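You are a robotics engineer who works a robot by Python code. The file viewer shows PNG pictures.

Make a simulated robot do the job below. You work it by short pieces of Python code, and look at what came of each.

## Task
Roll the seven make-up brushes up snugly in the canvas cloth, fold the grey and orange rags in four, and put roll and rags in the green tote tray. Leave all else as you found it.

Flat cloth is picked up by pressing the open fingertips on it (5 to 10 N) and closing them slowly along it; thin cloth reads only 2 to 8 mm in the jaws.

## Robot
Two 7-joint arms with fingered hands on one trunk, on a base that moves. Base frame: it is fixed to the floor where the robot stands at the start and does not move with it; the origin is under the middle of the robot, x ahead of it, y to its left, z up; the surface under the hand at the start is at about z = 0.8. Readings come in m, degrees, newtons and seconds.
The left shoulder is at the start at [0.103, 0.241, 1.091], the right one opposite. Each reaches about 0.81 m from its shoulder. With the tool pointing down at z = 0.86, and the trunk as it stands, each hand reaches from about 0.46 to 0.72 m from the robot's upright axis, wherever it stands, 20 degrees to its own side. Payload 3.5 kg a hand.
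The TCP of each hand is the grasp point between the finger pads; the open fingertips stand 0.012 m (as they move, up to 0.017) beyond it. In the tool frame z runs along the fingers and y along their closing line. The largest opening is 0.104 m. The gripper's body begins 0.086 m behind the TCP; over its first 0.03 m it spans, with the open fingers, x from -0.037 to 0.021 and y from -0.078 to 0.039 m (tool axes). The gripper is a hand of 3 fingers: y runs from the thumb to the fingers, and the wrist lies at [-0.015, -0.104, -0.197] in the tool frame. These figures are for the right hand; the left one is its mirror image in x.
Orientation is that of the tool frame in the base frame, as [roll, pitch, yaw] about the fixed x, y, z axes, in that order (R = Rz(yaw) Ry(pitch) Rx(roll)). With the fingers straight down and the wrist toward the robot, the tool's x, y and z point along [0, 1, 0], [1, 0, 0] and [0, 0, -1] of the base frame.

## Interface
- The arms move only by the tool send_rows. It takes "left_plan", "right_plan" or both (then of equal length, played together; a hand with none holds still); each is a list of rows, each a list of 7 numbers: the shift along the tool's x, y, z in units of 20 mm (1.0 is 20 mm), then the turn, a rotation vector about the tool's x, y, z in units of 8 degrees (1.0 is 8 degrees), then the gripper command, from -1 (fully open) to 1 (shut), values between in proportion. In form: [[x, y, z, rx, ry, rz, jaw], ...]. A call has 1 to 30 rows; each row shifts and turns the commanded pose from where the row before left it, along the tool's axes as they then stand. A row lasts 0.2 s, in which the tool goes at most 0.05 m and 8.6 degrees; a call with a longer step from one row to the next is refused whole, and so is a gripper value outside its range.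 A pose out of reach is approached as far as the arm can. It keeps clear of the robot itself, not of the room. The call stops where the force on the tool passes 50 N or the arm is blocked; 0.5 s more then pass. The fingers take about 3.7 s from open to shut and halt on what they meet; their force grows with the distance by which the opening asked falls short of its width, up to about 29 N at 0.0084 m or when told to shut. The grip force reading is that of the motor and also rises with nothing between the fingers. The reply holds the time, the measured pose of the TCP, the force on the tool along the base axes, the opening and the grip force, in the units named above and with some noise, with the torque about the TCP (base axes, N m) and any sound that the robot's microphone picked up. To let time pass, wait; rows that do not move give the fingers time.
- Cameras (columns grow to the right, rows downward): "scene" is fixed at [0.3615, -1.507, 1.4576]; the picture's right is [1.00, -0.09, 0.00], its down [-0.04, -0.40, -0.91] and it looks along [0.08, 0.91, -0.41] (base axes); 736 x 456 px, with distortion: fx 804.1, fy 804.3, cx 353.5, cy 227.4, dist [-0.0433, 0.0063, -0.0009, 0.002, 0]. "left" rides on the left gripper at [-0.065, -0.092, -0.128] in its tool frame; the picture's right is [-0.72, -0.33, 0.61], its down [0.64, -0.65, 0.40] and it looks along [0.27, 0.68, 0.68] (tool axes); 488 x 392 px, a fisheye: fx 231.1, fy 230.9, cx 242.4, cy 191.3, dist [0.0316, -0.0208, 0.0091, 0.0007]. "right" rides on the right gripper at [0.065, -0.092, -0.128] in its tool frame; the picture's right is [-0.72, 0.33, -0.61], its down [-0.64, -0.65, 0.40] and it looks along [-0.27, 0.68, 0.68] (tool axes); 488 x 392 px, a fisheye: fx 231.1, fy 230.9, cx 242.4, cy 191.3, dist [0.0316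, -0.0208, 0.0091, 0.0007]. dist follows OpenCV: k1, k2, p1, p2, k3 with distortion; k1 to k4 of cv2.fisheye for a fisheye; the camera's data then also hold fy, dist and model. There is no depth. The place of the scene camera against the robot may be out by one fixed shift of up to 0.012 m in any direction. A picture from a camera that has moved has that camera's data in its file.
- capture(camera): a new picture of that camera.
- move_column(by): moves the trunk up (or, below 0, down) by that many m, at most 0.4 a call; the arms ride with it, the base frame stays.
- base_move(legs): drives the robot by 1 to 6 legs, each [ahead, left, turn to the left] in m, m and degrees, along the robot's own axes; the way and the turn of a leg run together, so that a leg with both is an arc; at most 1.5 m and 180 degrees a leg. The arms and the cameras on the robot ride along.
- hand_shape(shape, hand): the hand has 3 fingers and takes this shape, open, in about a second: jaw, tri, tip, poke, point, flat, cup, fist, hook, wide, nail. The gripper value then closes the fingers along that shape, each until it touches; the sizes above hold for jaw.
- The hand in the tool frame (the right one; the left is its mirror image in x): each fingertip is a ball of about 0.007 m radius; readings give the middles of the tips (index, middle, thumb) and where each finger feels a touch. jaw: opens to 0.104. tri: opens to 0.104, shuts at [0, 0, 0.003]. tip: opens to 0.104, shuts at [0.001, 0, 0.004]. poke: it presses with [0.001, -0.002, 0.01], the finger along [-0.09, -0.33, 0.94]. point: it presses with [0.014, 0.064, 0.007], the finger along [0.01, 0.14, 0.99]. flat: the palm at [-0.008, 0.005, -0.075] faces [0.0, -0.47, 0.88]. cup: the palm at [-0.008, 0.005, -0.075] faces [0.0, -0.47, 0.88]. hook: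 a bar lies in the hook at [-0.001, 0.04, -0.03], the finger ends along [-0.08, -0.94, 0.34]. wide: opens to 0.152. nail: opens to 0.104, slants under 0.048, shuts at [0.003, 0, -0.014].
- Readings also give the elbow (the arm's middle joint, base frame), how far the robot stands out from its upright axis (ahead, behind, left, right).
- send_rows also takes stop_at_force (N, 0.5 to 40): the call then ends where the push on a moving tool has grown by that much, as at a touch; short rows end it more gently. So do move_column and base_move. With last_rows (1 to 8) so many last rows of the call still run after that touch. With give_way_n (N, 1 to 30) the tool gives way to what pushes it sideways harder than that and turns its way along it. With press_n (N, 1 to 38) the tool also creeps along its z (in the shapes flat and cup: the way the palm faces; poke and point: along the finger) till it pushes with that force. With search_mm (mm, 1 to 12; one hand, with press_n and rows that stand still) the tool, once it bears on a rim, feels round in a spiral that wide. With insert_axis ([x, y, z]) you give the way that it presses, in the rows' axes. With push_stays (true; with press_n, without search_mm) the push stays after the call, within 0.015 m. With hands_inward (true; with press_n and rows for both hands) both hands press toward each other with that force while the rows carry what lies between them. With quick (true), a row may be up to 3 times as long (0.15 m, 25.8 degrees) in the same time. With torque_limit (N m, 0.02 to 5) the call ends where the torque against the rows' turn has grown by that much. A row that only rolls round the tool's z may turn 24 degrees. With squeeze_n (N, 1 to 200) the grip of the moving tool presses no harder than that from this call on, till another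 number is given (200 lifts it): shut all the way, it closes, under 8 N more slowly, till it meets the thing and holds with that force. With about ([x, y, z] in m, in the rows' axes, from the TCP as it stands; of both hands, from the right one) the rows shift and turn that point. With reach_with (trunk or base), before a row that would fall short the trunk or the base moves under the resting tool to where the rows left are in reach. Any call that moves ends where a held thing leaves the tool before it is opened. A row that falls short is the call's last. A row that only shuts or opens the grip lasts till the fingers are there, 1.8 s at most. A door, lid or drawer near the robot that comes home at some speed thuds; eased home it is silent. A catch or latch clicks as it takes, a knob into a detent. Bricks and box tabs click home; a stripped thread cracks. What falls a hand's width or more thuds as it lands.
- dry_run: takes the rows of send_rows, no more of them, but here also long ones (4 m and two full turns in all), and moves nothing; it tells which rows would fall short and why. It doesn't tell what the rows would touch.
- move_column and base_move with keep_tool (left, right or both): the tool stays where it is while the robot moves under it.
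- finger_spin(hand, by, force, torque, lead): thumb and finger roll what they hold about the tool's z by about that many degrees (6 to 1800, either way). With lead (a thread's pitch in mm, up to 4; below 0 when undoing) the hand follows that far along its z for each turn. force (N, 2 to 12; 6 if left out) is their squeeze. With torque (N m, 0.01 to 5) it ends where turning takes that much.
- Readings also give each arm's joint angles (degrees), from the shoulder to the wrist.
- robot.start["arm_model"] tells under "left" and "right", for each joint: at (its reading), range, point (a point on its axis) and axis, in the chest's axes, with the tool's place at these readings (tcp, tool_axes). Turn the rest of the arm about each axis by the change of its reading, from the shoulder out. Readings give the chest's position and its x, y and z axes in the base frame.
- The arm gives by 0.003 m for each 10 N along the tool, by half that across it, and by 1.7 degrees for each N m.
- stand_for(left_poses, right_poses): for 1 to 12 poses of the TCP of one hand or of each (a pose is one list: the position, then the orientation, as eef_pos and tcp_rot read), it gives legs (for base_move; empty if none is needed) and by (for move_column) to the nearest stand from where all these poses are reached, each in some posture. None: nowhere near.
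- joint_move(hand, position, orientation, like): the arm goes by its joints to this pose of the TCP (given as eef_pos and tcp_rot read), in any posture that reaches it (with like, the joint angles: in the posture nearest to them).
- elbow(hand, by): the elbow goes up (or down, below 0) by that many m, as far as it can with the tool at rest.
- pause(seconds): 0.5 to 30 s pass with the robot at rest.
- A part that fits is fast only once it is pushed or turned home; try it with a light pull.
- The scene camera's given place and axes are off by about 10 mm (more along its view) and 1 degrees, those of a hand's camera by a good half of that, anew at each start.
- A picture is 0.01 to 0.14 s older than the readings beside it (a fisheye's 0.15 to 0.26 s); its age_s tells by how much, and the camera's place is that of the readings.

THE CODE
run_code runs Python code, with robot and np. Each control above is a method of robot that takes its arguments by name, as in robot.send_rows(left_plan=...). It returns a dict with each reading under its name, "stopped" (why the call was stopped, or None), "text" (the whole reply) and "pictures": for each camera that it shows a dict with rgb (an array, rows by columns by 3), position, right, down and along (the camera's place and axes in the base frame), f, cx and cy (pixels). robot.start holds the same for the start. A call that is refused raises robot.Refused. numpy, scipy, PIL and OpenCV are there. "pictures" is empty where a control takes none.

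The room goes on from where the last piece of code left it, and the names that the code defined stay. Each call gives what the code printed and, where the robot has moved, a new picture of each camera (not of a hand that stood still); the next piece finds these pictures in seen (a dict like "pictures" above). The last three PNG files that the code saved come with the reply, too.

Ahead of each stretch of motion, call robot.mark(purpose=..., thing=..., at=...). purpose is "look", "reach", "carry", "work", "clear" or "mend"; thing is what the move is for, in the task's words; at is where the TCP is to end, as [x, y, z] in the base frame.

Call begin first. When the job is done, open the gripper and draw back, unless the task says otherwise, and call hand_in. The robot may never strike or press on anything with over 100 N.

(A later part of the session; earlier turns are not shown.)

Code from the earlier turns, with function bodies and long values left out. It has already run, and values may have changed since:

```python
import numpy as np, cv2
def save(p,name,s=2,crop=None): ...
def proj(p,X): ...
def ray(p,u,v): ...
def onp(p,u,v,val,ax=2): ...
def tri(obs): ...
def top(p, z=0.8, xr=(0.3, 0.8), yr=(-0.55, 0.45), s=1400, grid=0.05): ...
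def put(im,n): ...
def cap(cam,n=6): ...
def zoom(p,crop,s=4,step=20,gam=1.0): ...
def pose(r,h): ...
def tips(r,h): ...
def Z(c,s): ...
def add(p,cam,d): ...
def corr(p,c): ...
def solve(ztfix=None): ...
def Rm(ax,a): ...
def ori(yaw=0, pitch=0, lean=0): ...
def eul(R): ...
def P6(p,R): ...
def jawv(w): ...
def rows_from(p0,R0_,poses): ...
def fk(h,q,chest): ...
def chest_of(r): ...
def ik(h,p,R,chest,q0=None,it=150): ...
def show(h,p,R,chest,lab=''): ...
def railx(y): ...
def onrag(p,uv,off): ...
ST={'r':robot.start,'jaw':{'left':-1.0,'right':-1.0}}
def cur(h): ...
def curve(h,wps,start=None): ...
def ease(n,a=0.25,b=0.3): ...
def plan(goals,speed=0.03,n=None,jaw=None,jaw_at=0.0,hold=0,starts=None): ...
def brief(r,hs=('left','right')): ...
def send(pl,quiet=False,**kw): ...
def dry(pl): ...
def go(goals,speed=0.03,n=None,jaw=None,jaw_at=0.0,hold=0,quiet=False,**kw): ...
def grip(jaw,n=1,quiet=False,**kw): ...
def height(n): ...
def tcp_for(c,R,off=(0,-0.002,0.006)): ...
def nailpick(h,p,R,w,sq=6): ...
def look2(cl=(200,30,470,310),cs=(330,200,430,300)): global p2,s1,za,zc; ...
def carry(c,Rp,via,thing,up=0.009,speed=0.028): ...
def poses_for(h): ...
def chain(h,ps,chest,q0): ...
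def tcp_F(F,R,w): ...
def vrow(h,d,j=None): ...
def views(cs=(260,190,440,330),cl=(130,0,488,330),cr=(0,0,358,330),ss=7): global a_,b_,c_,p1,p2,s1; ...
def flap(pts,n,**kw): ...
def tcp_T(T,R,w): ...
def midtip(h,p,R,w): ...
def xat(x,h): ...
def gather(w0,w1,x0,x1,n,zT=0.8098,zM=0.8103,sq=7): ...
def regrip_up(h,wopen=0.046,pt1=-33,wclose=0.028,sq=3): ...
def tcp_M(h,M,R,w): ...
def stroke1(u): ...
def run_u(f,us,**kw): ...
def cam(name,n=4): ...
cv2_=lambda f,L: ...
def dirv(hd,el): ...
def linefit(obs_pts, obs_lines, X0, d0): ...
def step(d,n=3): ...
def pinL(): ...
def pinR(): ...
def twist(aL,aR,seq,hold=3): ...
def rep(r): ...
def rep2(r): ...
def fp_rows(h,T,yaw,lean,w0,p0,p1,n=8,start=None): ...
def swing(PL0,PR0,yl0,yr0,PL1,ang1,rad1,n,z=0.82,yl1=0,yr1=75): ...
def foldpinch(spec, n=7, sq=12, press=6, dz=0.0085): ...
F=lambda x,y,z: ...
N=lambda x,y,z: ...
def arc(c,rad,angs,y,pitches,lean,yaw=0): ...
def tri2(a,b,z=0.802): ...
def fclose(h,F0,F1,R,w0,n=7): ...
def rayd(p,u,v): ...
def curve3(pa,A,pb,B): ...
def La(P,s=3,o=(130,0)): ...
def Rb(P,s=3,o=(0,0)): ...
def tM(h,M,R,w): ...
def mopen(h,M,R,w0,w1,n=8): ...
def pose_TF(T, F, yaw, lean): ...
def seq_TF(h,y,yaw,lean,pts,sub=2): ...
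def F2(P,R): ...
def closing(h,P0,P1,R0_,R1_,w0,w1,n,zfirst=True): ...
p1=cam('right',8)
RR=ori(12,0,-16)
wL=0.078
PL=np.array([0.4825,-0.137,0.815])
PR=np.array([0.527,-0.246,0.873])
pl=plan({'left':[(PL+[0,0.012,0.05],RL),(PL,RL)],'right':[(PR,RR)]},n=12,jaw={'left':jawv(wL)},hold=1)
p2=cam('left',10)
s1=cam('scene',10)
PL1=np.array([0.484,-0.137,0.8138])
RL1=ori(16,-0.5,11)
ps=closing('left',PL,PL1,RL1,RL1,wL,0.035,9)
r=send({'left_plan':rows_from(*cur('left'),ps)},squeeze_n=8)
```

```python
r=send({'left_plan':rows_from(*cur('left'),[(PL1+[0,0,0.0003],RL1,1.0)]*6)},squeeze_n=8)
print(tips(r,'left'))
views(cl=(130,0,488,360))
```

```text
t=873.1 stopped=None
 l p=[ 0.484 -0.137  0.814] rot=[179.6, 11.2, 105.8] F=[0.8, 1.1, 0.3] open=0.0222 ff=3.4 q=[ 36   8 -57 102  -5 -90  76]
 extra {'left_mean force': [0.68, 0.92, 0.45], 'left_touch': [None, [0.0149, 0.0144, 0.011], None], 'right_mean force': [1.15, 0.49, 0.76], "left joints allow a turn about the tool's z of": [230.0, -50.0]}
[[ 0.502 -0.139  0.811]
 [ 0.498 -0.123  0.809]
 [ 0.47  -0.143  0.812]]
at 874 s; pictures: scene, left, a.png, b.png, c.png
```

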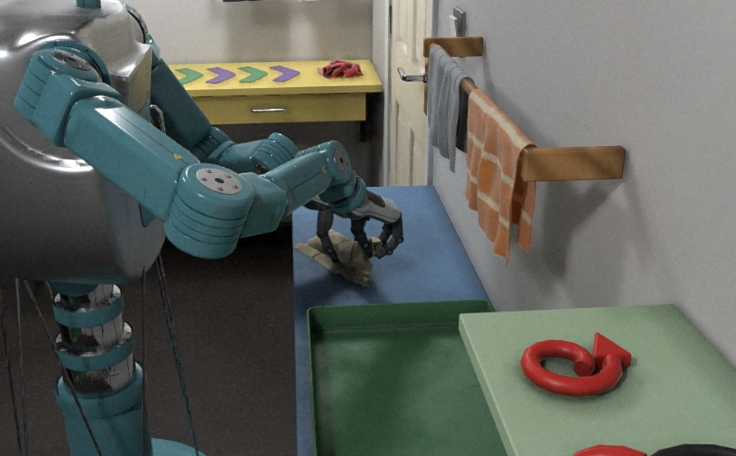

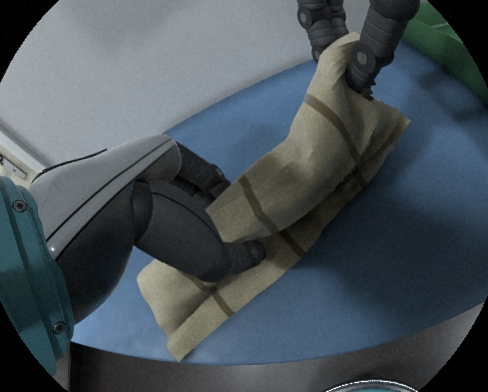

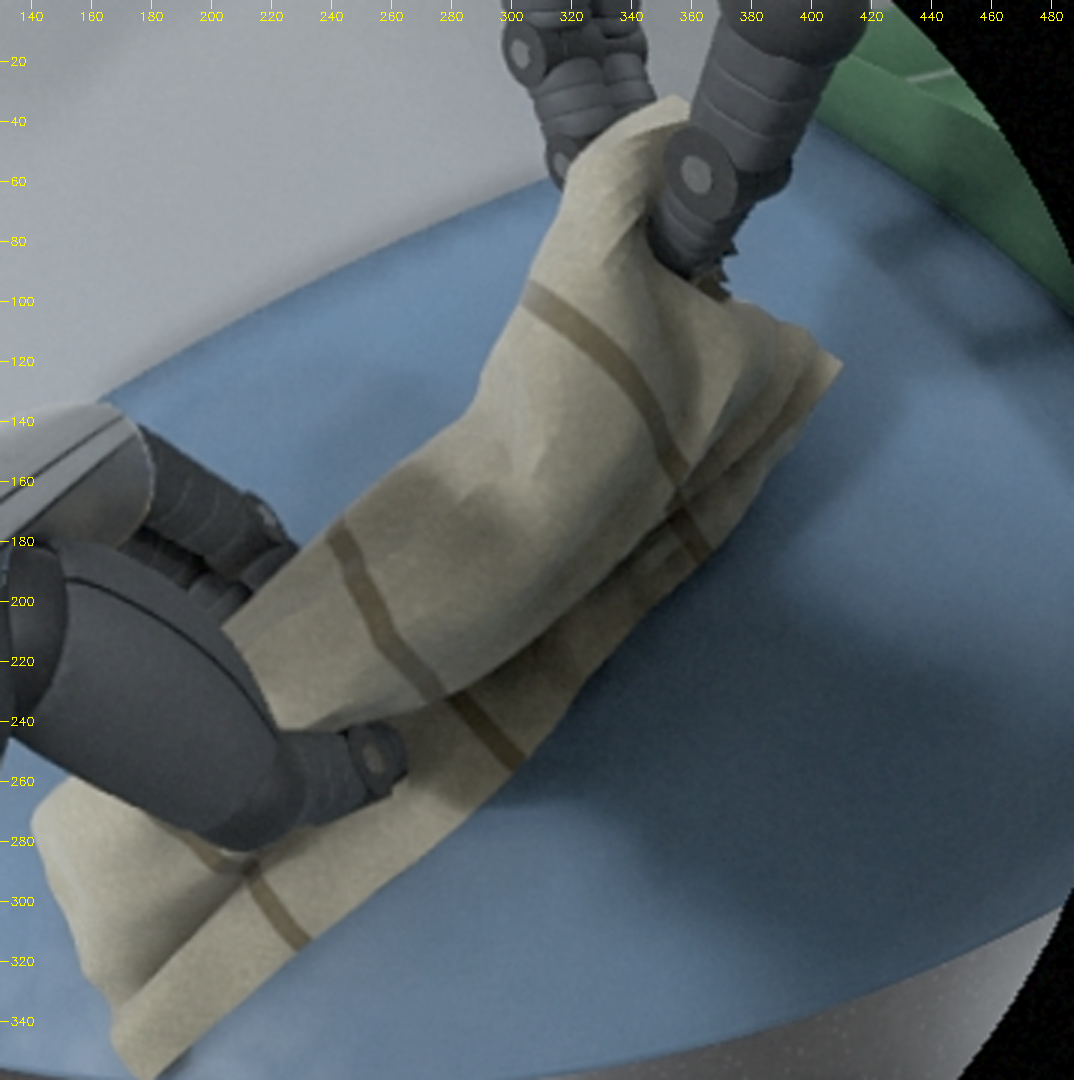

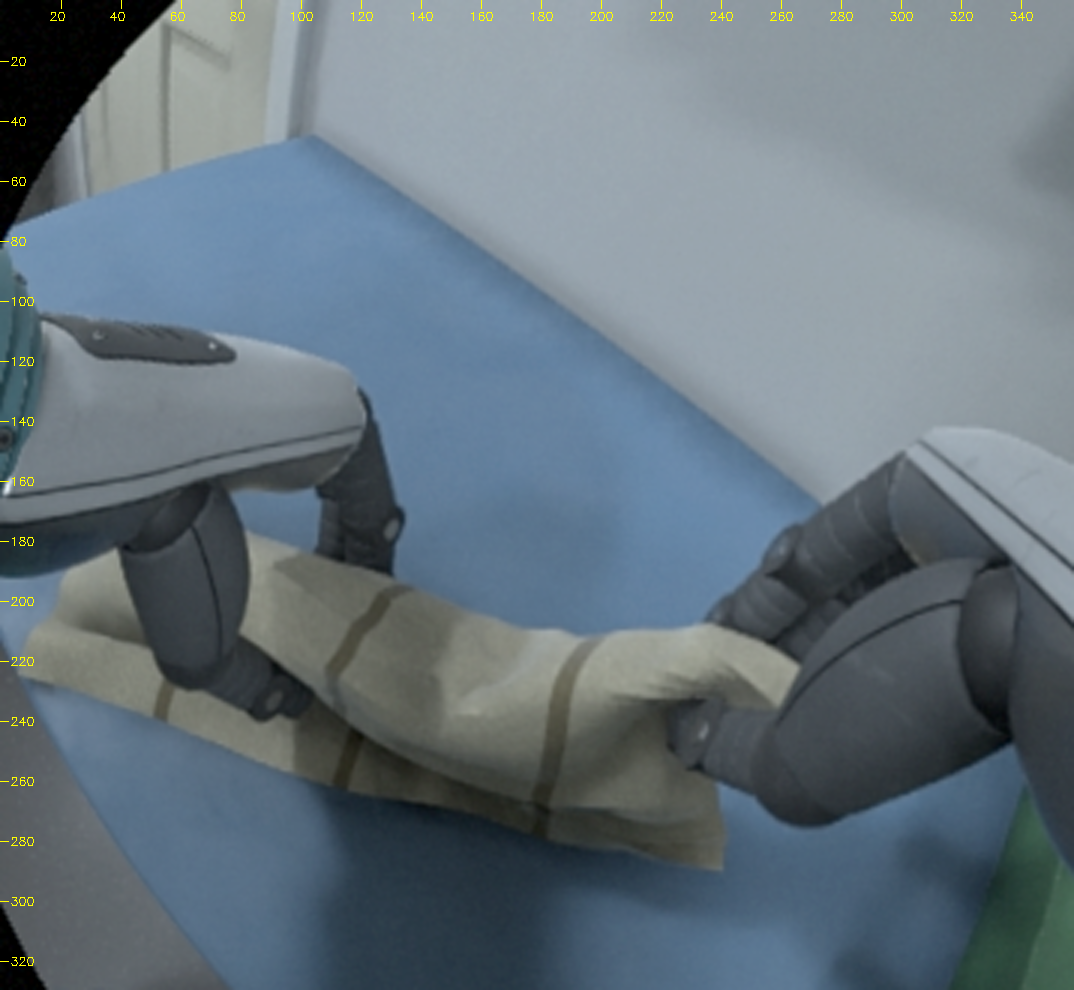

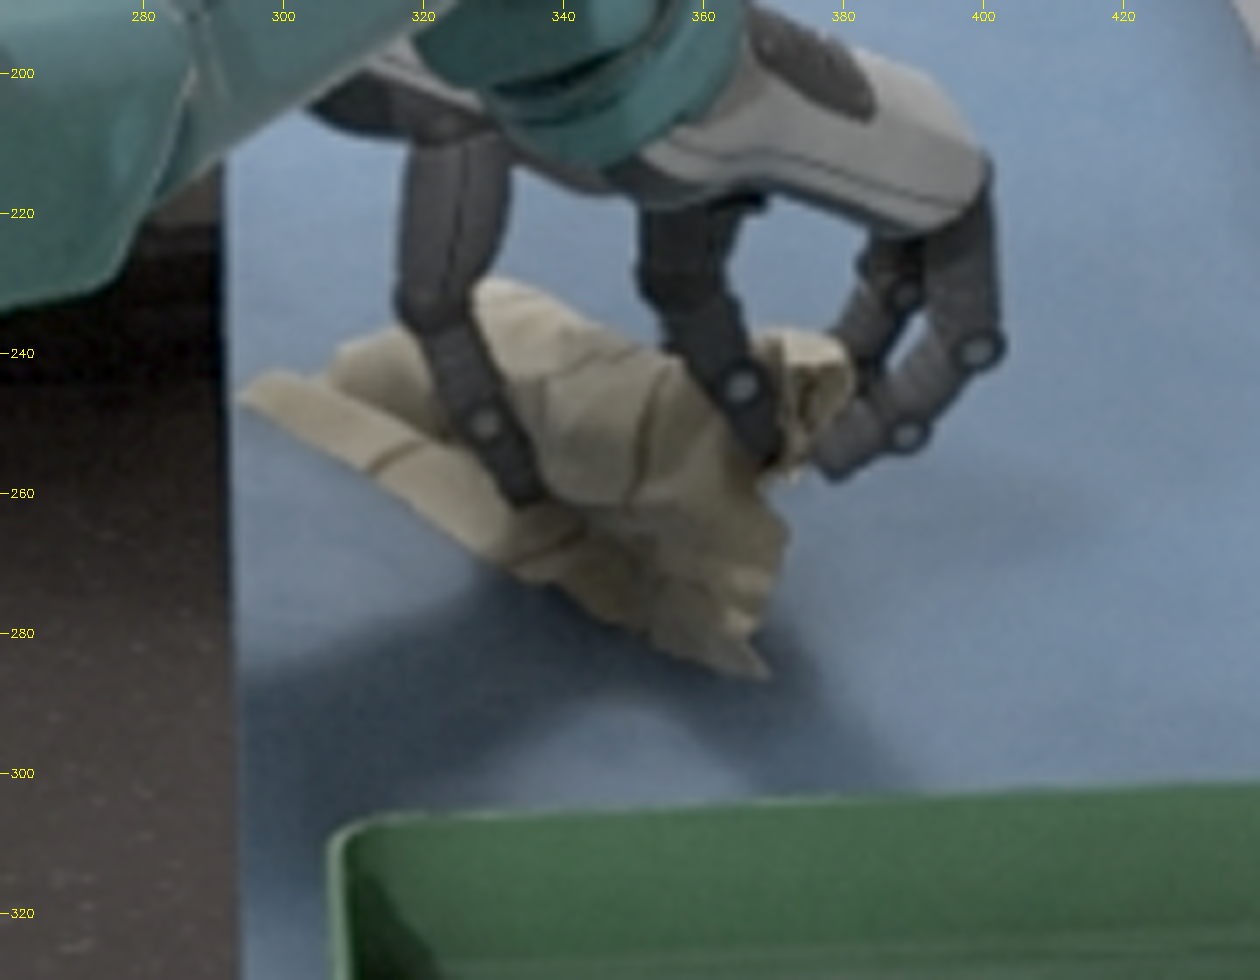

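```python
r=grip({'left':1.0},n=3,squeeze_n=12)
print(tips(r,'left'))
r=go({'left':[(PL1+[0.002,0,0.024],RL1)],'right':[(PR+[0.002,0,0.018],RR)]},n=6,hold=2)
print(tips(r,'left'))
views(cl=(130,0,488,392))
```

```text
t=877.2 stopped=None
 l p=[ 0.484 -0.137  0.814] rot=[179.6, 11.2, 105.8] F=[0.8, 1.2, 0.3] open=0.0166 ff=5.0 q=[ 36   8 -57 101  -5 -90  76]
 extra {'left_mean force': [0.79, 0.99, 0.32], 'left_touch': [None, [0.0152, 0.0119, 0.0106], None], 'right_mean force': [1.15, 0.45, 0.8], "left joints allow a turn about the tool's z of": [230.0, -50.0]}
[[ 0.499 -0.139  0.812]
 [ 0.496 -0.124  0.809]
 [ 0.473 -0.14   0.811]]
t=879.1 stopped=None
 l p=[ 0.486 -0.137  0.838] rot=[179.4, 10.7, 106.3] F=[0.7, 0.9, -1.3] open=0.0100 ff=11.8 q=[ 37   7 -56 104  -4 -94  75]
 r p=[ 0.529 -0.245  0.891] rot=[179.9, -15.8, 102.0] F=[0.8, 0.1, 0.8] open=0.0100 ff=12.5 q=[ 72  44 -80 108  46 -54  64]
 extra {'left_mean force': [0.43, 0.97, -0.74], 'left_touch': [[-0.006, 0.0151, -0.0171], None, None], 'right_mean force': [0.76, 0.15, 0.48], "left joints allow a turn about the tool's z of": [240.0, -40.0], "right joints allow a turn about the tool's z of": [150.0, -30.0]}
[[ 0.497 -0.141  0.837]
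 [ 0.492 -0.126  0.834]
 [ 0.481 -0.138  0.838]]
at 880 s; pictures: scene, right, left, a.png, b.png, c.png
```

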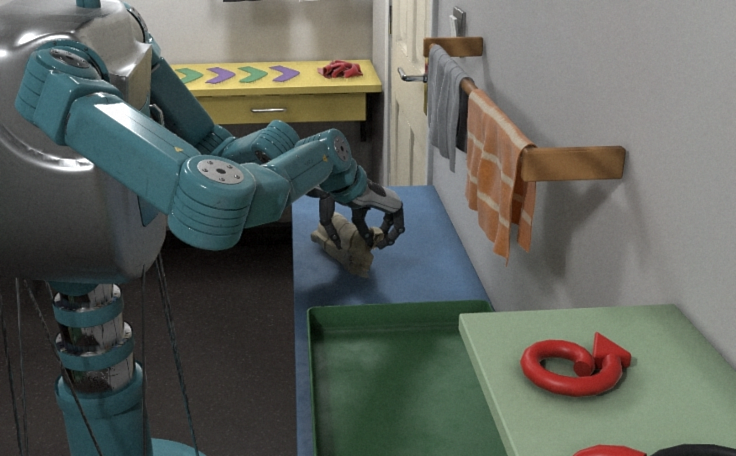

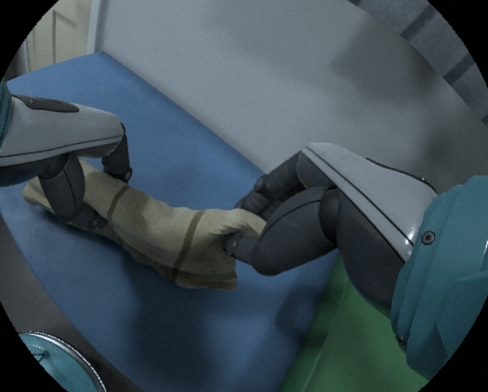

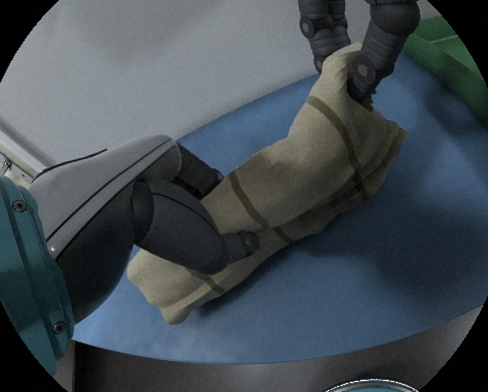

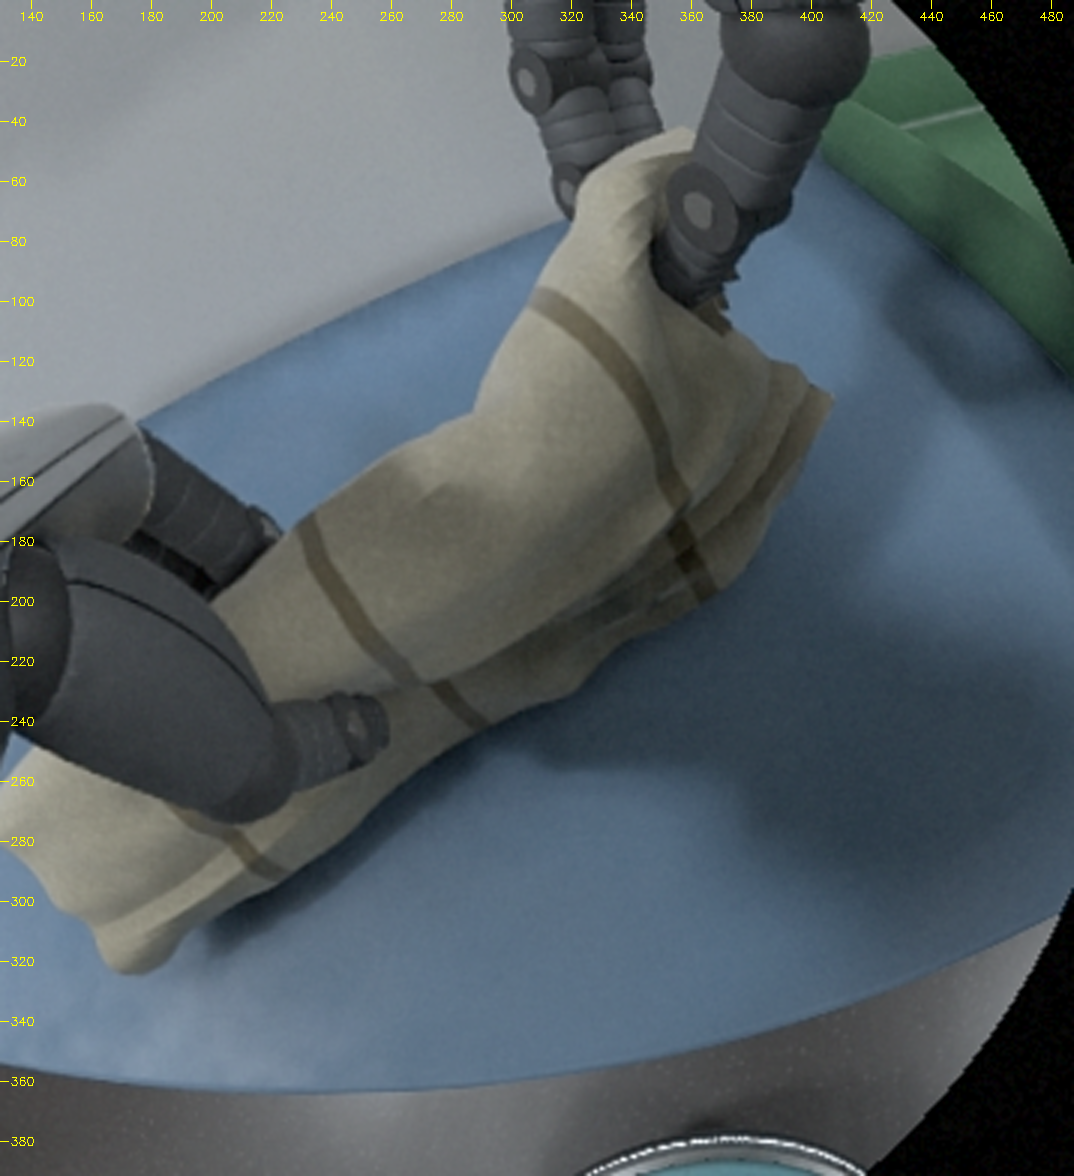

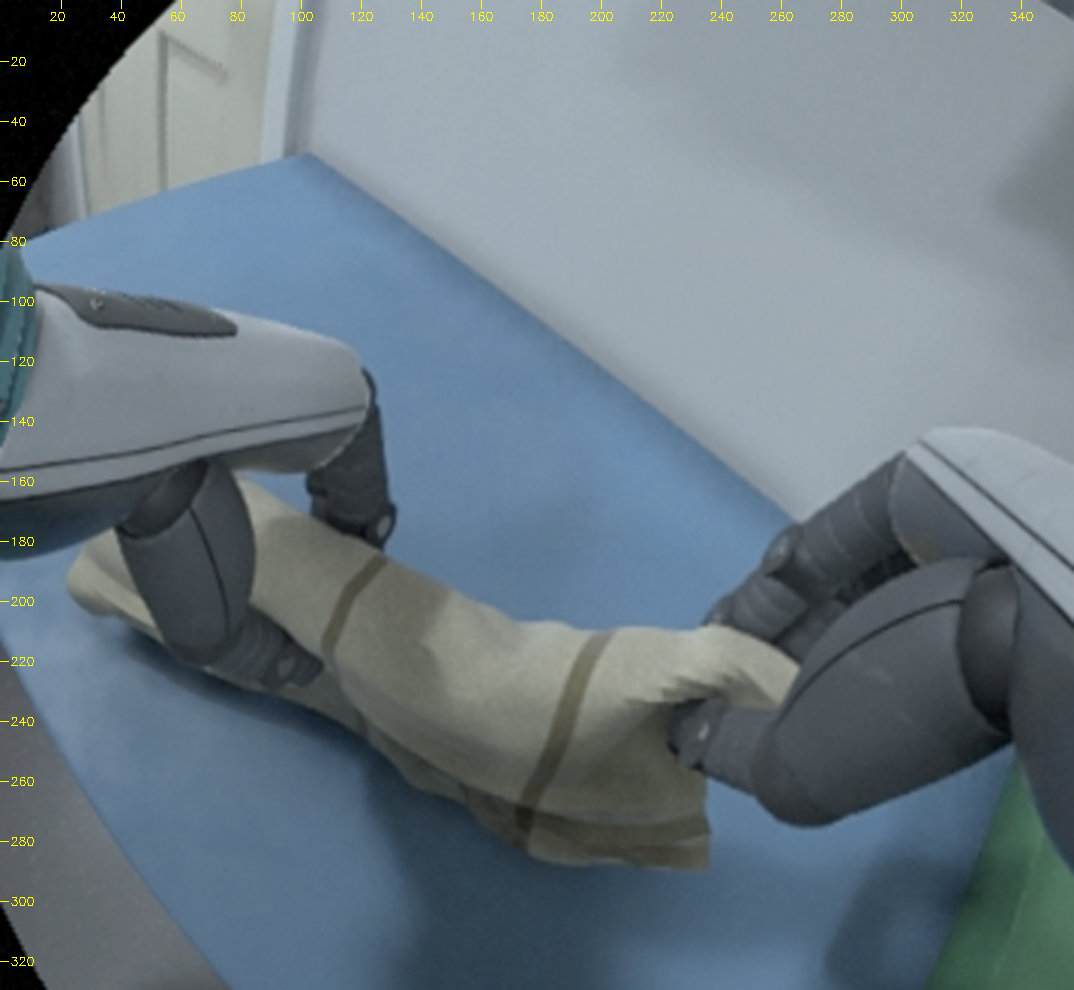

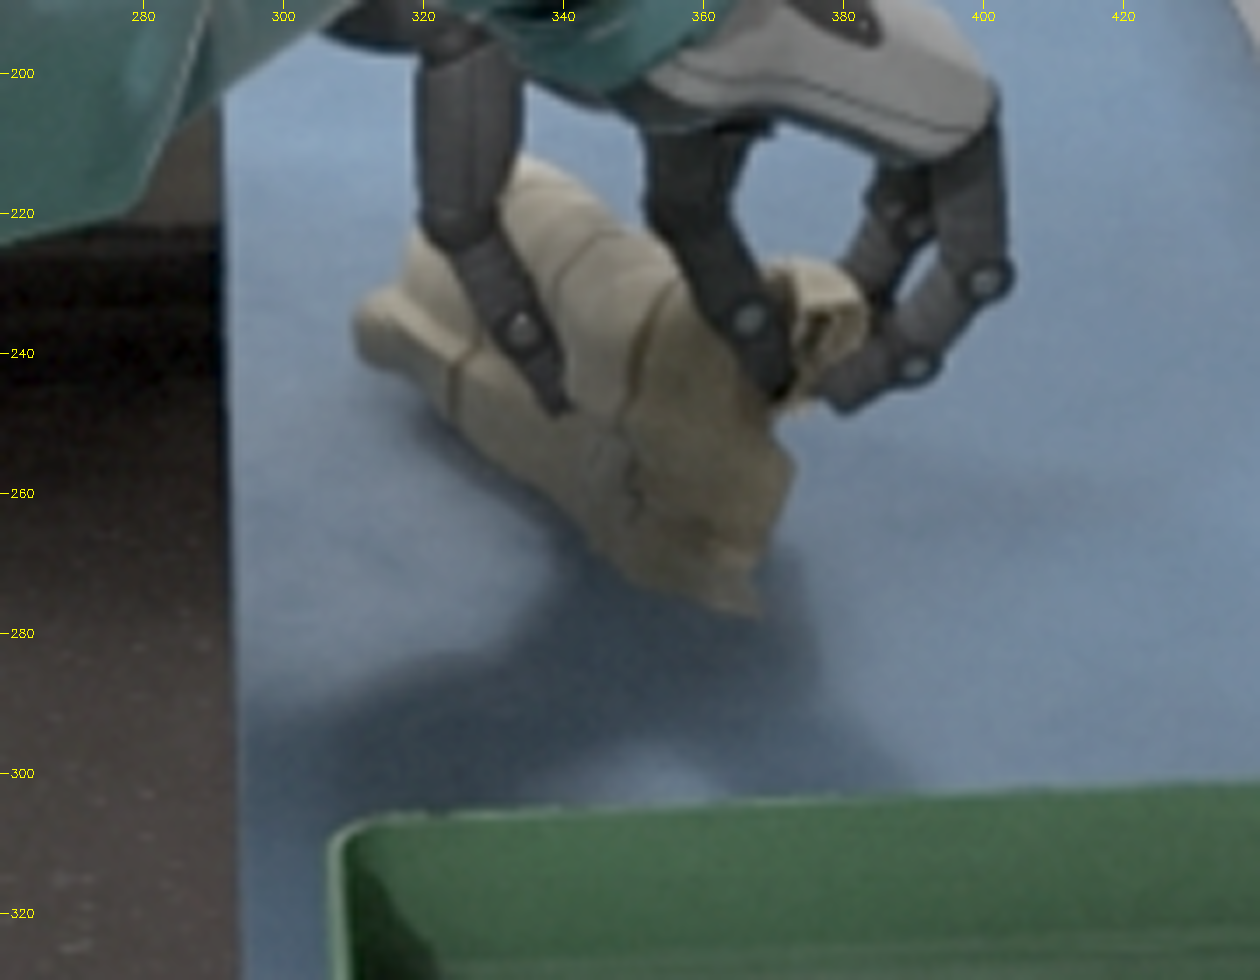

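```python
robot.mark(purpose='clear',thing='canvas roll with the brushes',at=[0.52,-0.33,0.95])
r=grip({'right':jawv(0.045)},n=1,quiet=True)
robot.mark(purpose='carry',thing='canvas roll with the brushes',at=[0.56,0.115,0.87])
r=go({'right':[(np.array([0.532,-0.275,0.91]),ori(10,0,-14)),(np.array([0.52,-0.32,0.95]),ori(5,0,-8))],
      'left':[(np.array([0.495,-0.115,0.852]),ori(13,0,6)),(np.array([0.515,-0.07,0.868]),ori(8,0,1))]},n=10,hold=1)
print(tips(r,'left'))
views(cs=(270,170,450,310),cl=(60,60,488,392),cr=(0,0,300,330))
```

```text
t=883.7 stopped=None
 r p=[ 0.52  -0.32   0.949] rot=[180.0, -8.0, 95.3] F=[0.7, 0.3, 0.0] open=0.0440 ff=0.1 q=[ 78  54 -77 118  50 -68  65]
 l p=[ 0.515 -0.07   0.868] rot=[-179.9, 1.3, 97.6] F=[0.8, 0.4, -0.6] open=0.0096 ff=12.8 q=[ 45  15 -52 106   7 -97  60]
 extra {'left_touch': [[-0.006, 0.0139, -0.0161], None, None], "left joints allow a turn about the tool's z of": [170.0, -30.0], "right joints allow a turn about the tool's z of": [150.0, -200.0]}
[[ 0.525 -0.074  0.865]
 [ 0.523 -0.059  0.865]
 [ 0.51  -0.071  0.868]]
at 884 s; pictures: scene, right, left, a.png, b.png, c.png
```

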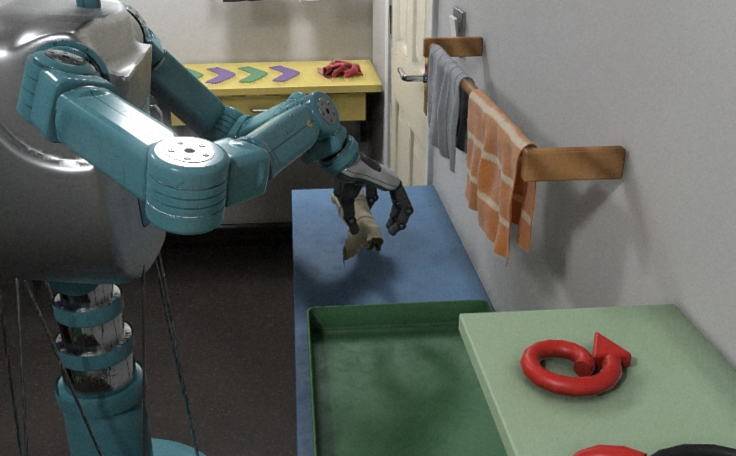

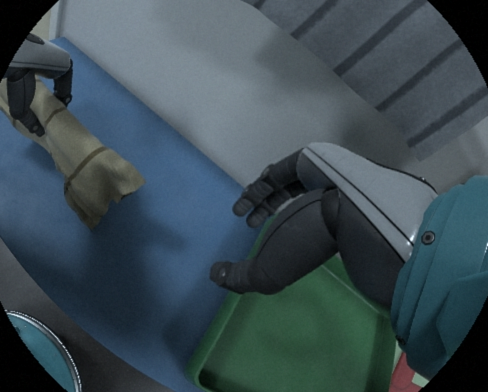

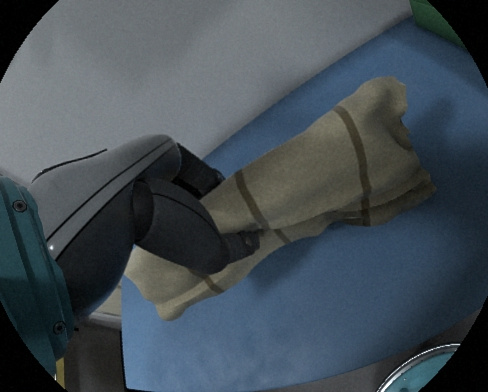

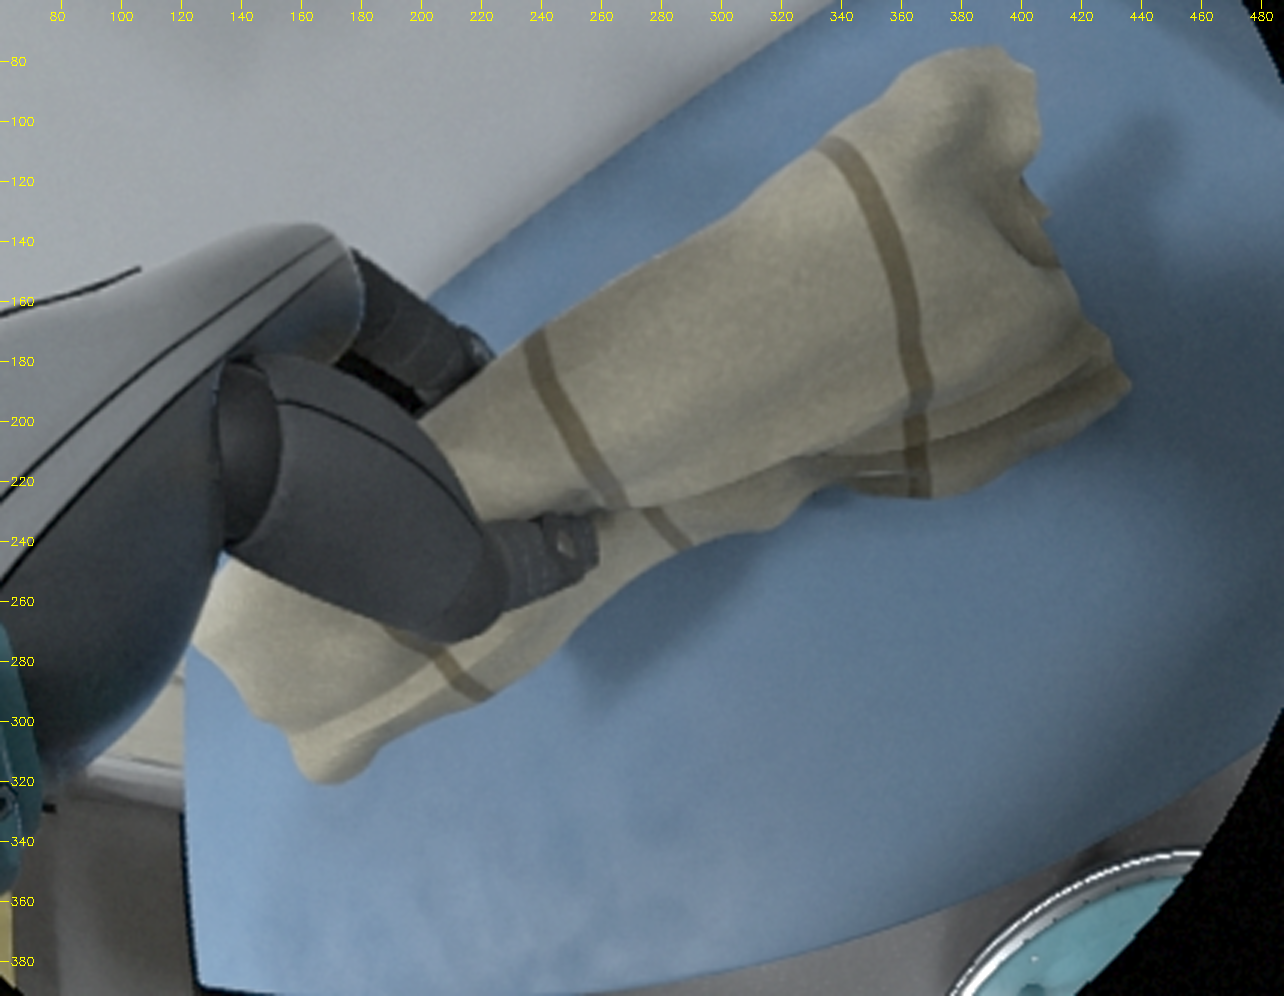

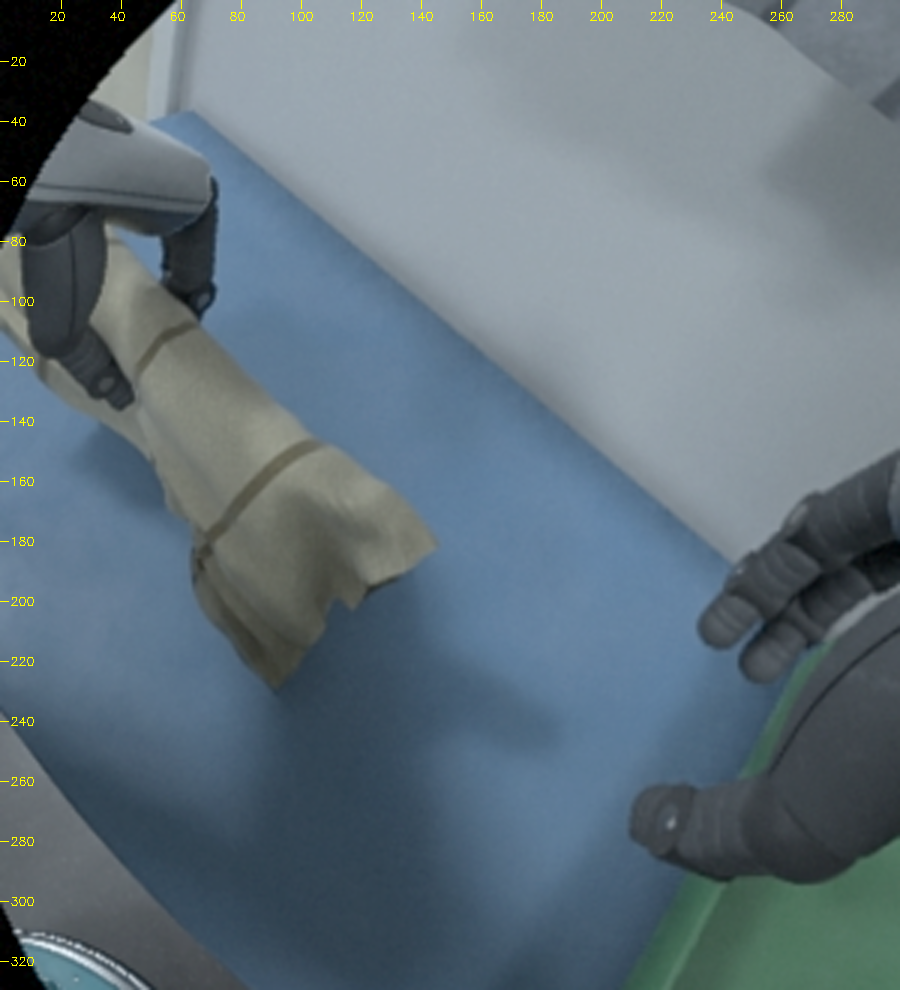

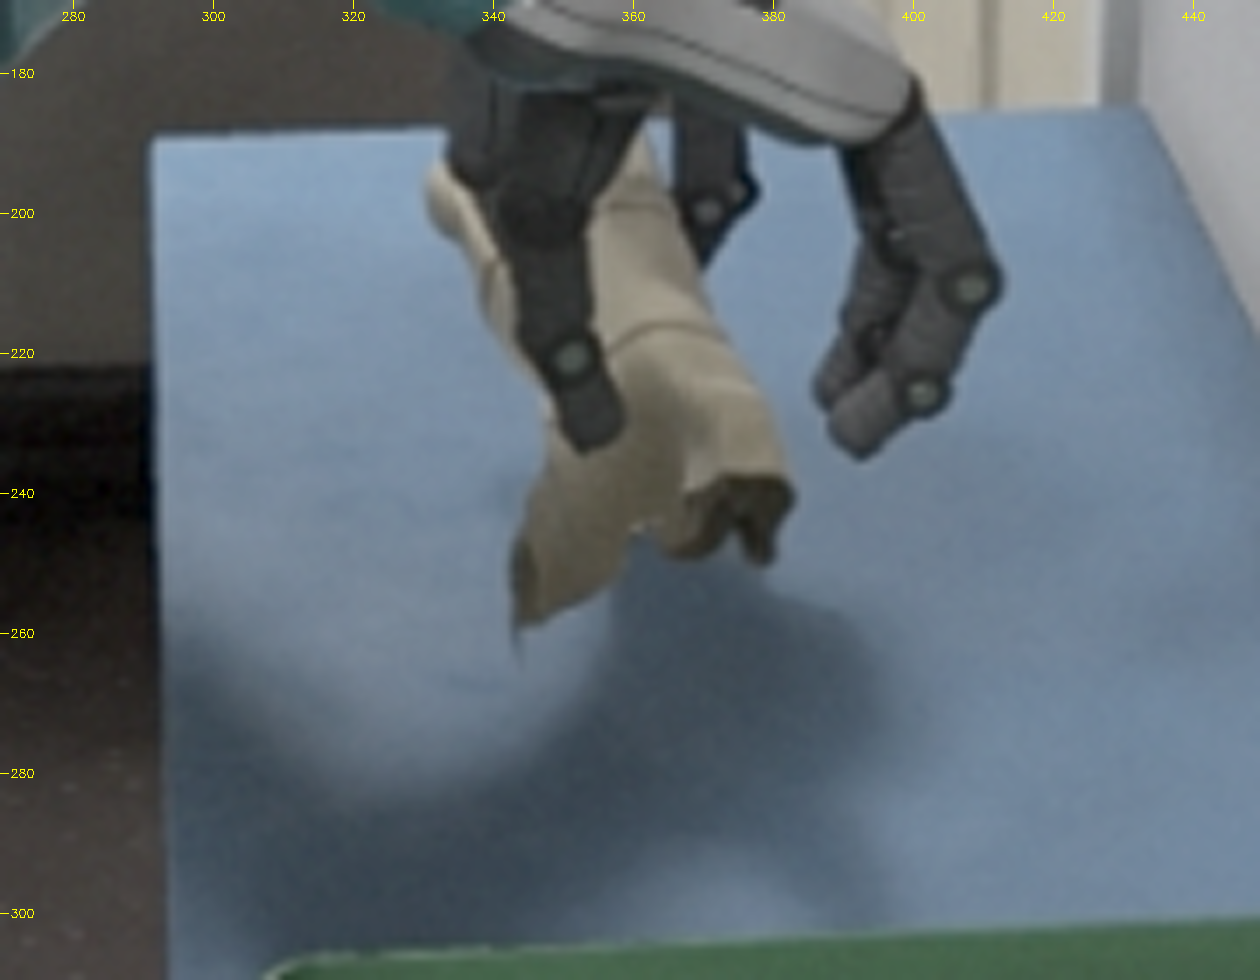

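```python
print('corner',tri([(p2,436,188),(p1,92,230)]),tri([(p2,436,188),(s1,343,259)]))
print('end front',tri([(p2,392,76),(p1,145,181)]))
print('stripe R top',tri([(p2,337,108),(p1,104,148)]))
print('stripe R tail',tri([(p2,365,194),(p1,68,184)]))
print('stripe M top',tri([(p2,238,171),(p1,64,108)]))
print('left stripe tail',tri([(p2,221,292),(s1,339,213)]))
print('left corner',tri([(p2,168,320),(s1,331,199)]))
for z in (0.83,0.84,0.85): print(z,onp(p2,288,241,z),onp(p2,365,225,z),onp(p2,221,292,z))
```

```text
corner (array([ 0.483, -0.205,  0.834]), [array([0.3, 0.5]), array([ 0.2, -0.2])]) (array([ 0.482, -0.203,  0.837]), [array([0.3, 0.5]), array([ 0.2, -0.1])])
end front (array([ 0.548, -0.221,  0.884]), [array([-0.6, -0.4]), array([-0.1,  0.4])])
stripe R top (array([ 0.535, -0.169,  0.901]), [array([-0.4, -0.3]), array([-0.1,  0.3])])
stripe R tail (array([ 0.495, -0.156,  0.863]), [array([2.6, 2.7]), array([ 1. , -1.8])])
stripe M top (array([ 0.531, -0.1  ,  0.908]), [array([-0.2, -0.2]), array([-0. ,  0.2])])
left stripe tail (array([ 0.49 , -0.026,  0.853]), [array([-0.5, -0.7]), array([-0.3,  0.2])])
left corner (array([0.48 , 0.038, 0.859]), [array([0.2, 0.4]), array([ 0.2, -0.1])])
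0.83 [ 0.513 -0.086  0.83 ] [ 0.492 -0.146  0.83 ] [ 0.499 -0.008  0.83 ]
0.84 [ 0.509 -0.09   0.84 ] [ 0.489 -0.146  0.84 ] [ 0.495 -0.016  0.84 ]
0.85 [ 0.504 -0.093  0.85 ] [ 0.485 -0.146  0.85 ] [ 0.491 -0.024  0.85 ]
at 884 s; pictures: none, as the robot has not moved
```

```python
yR=0.115
pl1=plan({'left':[(np.array([0.57,0.04,0.882]),ori(4,-18,1)),(np.array([0.612,yR,0.868]),ori(1,-30,1))]},n=12)
print(dry(pl1))
r=send(pl1,quiet=True)
robot.mark(purpose='work',thing='canvas roll with the brushes',at=[0.52,yR,0.815])
pl2=plan({'left':[(np.array([0.595,yR,0.848]),ori(1,-30,1)),(np.array([0.565,yR,0.829]),ori(1,-24,1)),(np.array([0.535,yR,0.819]),ori(1,-15,1))]},n=12,hold=1)
if not r['stopped']: r=send(pl2,stop_at_force=8)
print(tips(r,'left'))
views(cs=(290,140,450,260),cl=(60,60,488,392),cr=(0,0,200,200))
```

```text
12 rows: every row is in reach
left fingertips at the last pose, as now bent (base frame): [[0.621, 0.109, 0.871], [0.62, 0.125, 0.871], [0.608, 0.115, 0.865]]
every row is in reach
left fingertips at the last pose, as now bent (base frame): [[0.621, 0.109, 0.871], [0.62, 0.125, 0.871], [0.608, 0.115, 0.865]]
t=894.7 stopped=None
 l p=[0.535 0.115 0.818] rot=[164.9, 0.9, 90.6] F=[1.6, 1.2, 0.0] open=0.0089 ff=12.1 q=[ 29  49 -46 111   6 -55  60]
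 extra {'left_touch': [[-0.0056, 0.0146, -0.0163], None, None], "left joints allow a turn about the tool's z of": [40.0, -210.0]}
[[0.545 0.109 0.818]
 [0.544 0.126 0.819]
 [0.53  0.116 0.817]]
at 896 s; pictures: scene, left, a.png, b.png, c.png
```

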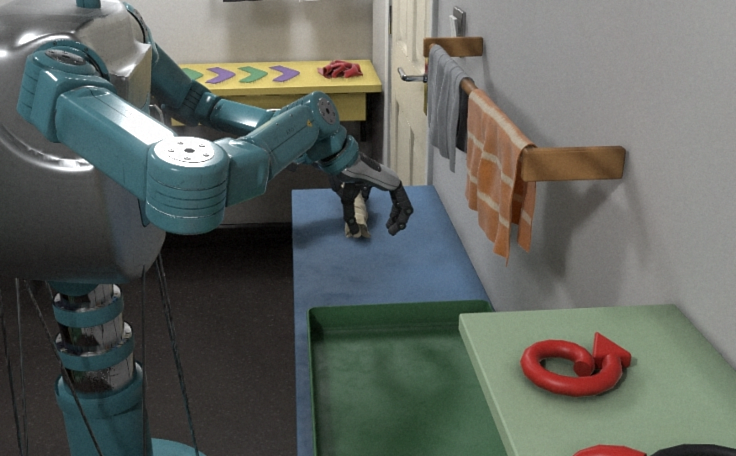

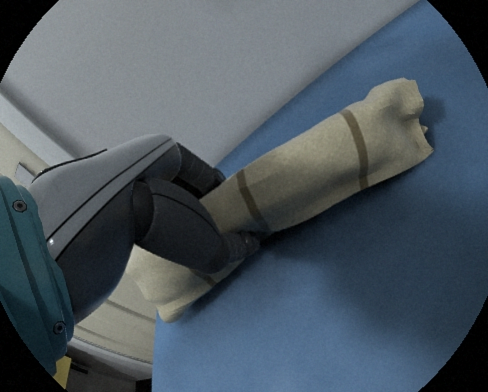

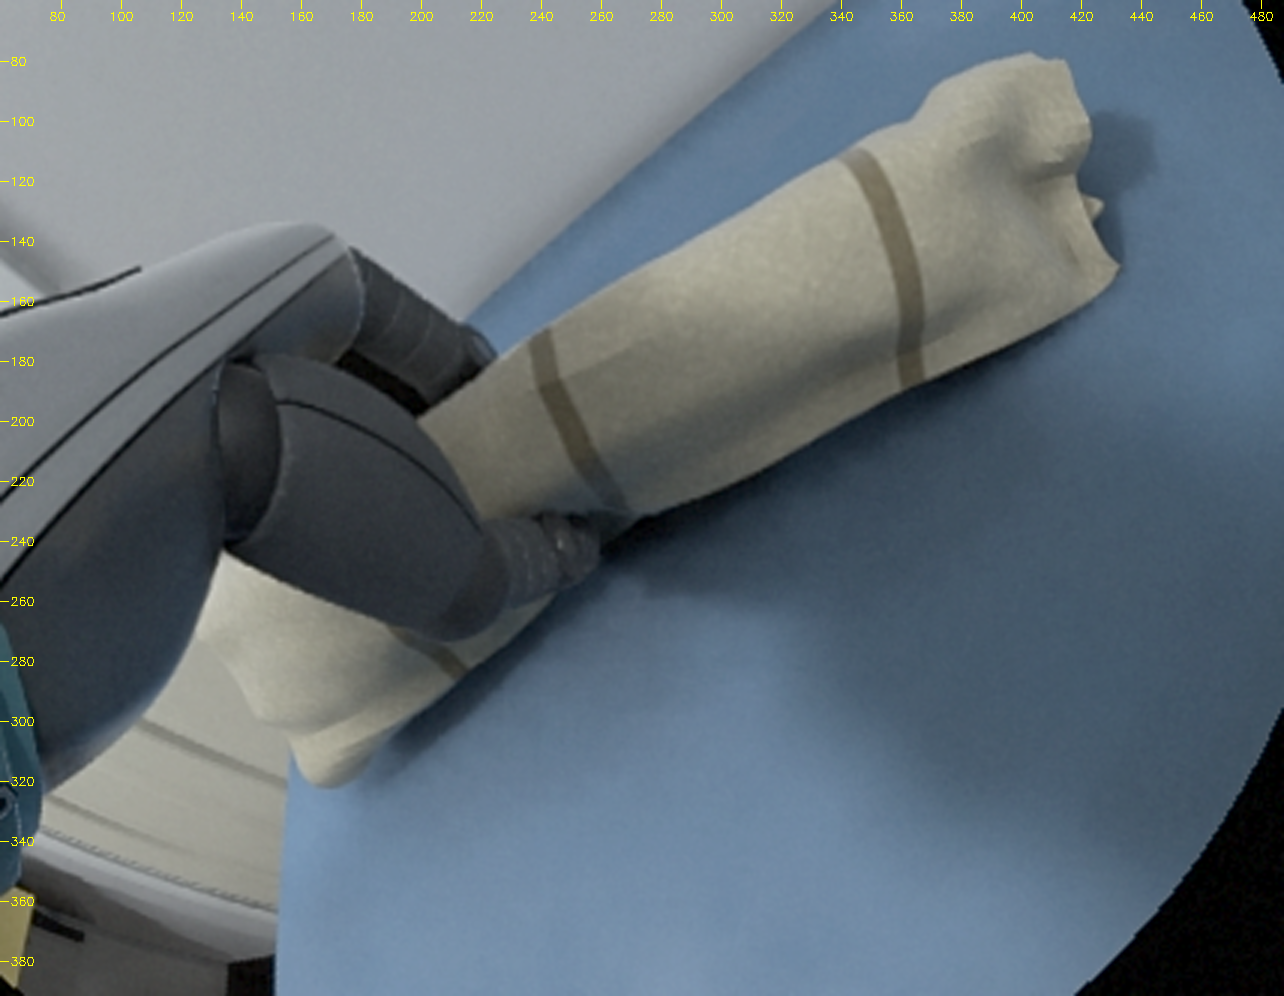

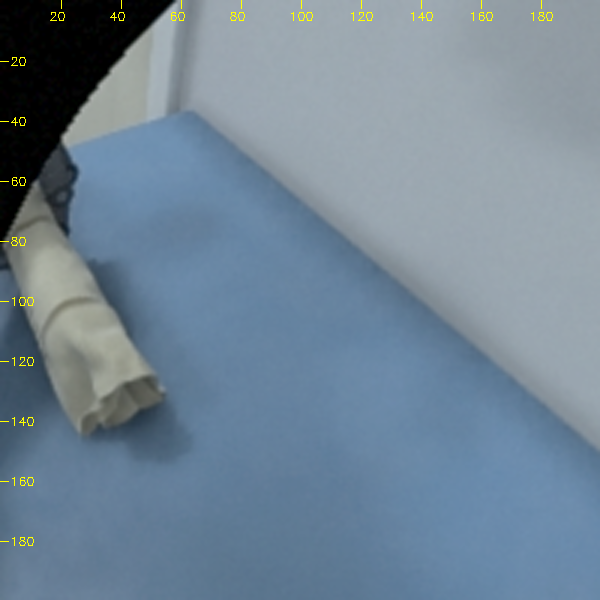

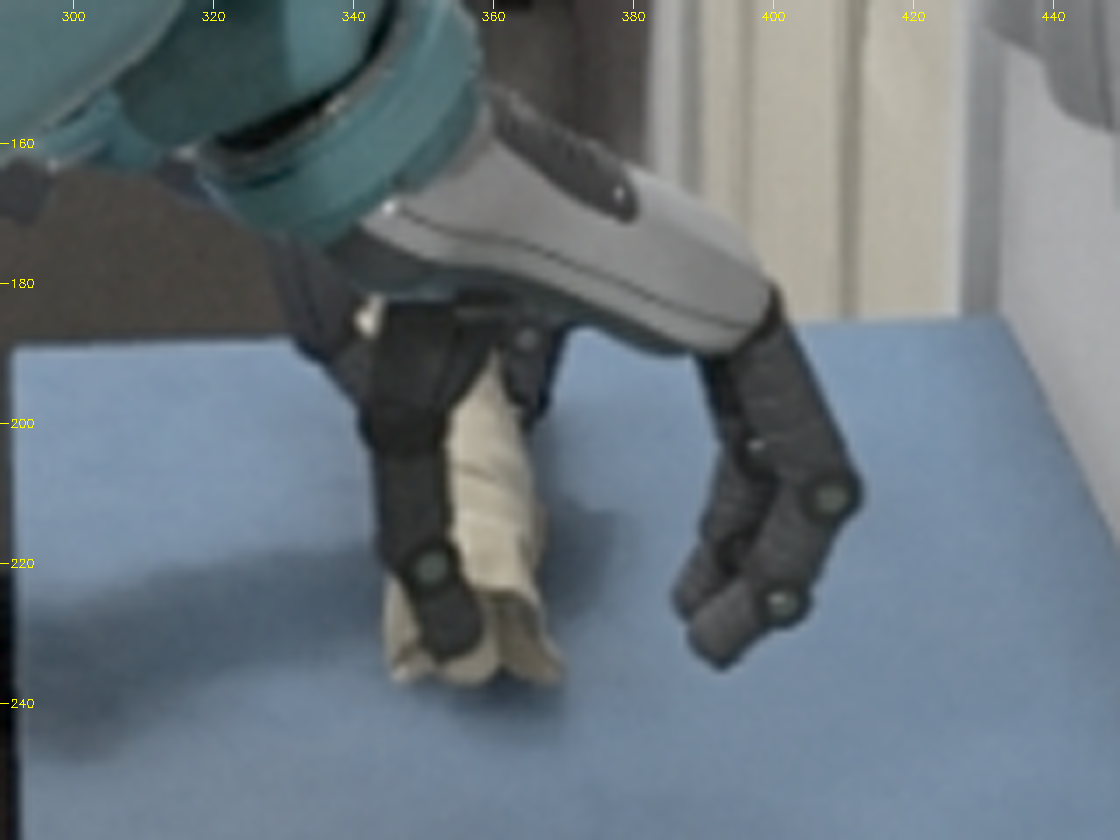

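```python
pl2=plan({'left':[(np.array([0.515,yR,0.8145]),ori(1,-8,2))]},n=5)
r=send(pl2,stop_at_force=5)
print(tips(r,'left'))
robot.mark(purpose='clear',thing='canvas roll with the brushes',at=[0.52,yR,0.88])
ps=closing('left',[0.515,yR,0.815],[0.523,yR,0.8145],ori(1,-8,2),ori(1,-2,2),0.012,0.075,12)
r=send({'left_plan':rows_from(*cur('left'),ps)})
print(tips(r,'left'))
views(cs=(290,140,450,260),cl=(60,60,488,392),cr=(0,0,200,200))
```

```text
t=900.0 stopped=None
 l p=[0.514 0.115 0.815] rot=[172.1, 2.2, 90.8] F=[0.1, 0.8, 0.1] open=0.0089 ff=12.0 q=[ 32  51 -48 112  16 -60  58]
 extra {'left_touch': [[-0.0068, 0.0133, -0.0167], None, None], "left joints allow a turn about the tool's z of": [210.0, -80.0]}
[[0.524 0.109 0.813]
 [0.523 0.125 0.814]
 [0.509 0.115 0.814]]
t=902.9 stopped=None
 l p=[0.524 0.115 0.815] rot=[177.9, 2.1, 90.9] F=[0.3, 0.2, 0.2] open=0.0733 ff=0.0 q=[ 37  49 -49 108  25 -63  53]
 extra {"left joints allow a turn about the tool's z of": [190.0, -70.0]}
[[0.568 0.109 0.811]
 [0.57  0.126 0.812]
 [0.478 0.114 0.81 ]]
at 903 s; pictures: scene, left, a.png, b.png, c.png
```

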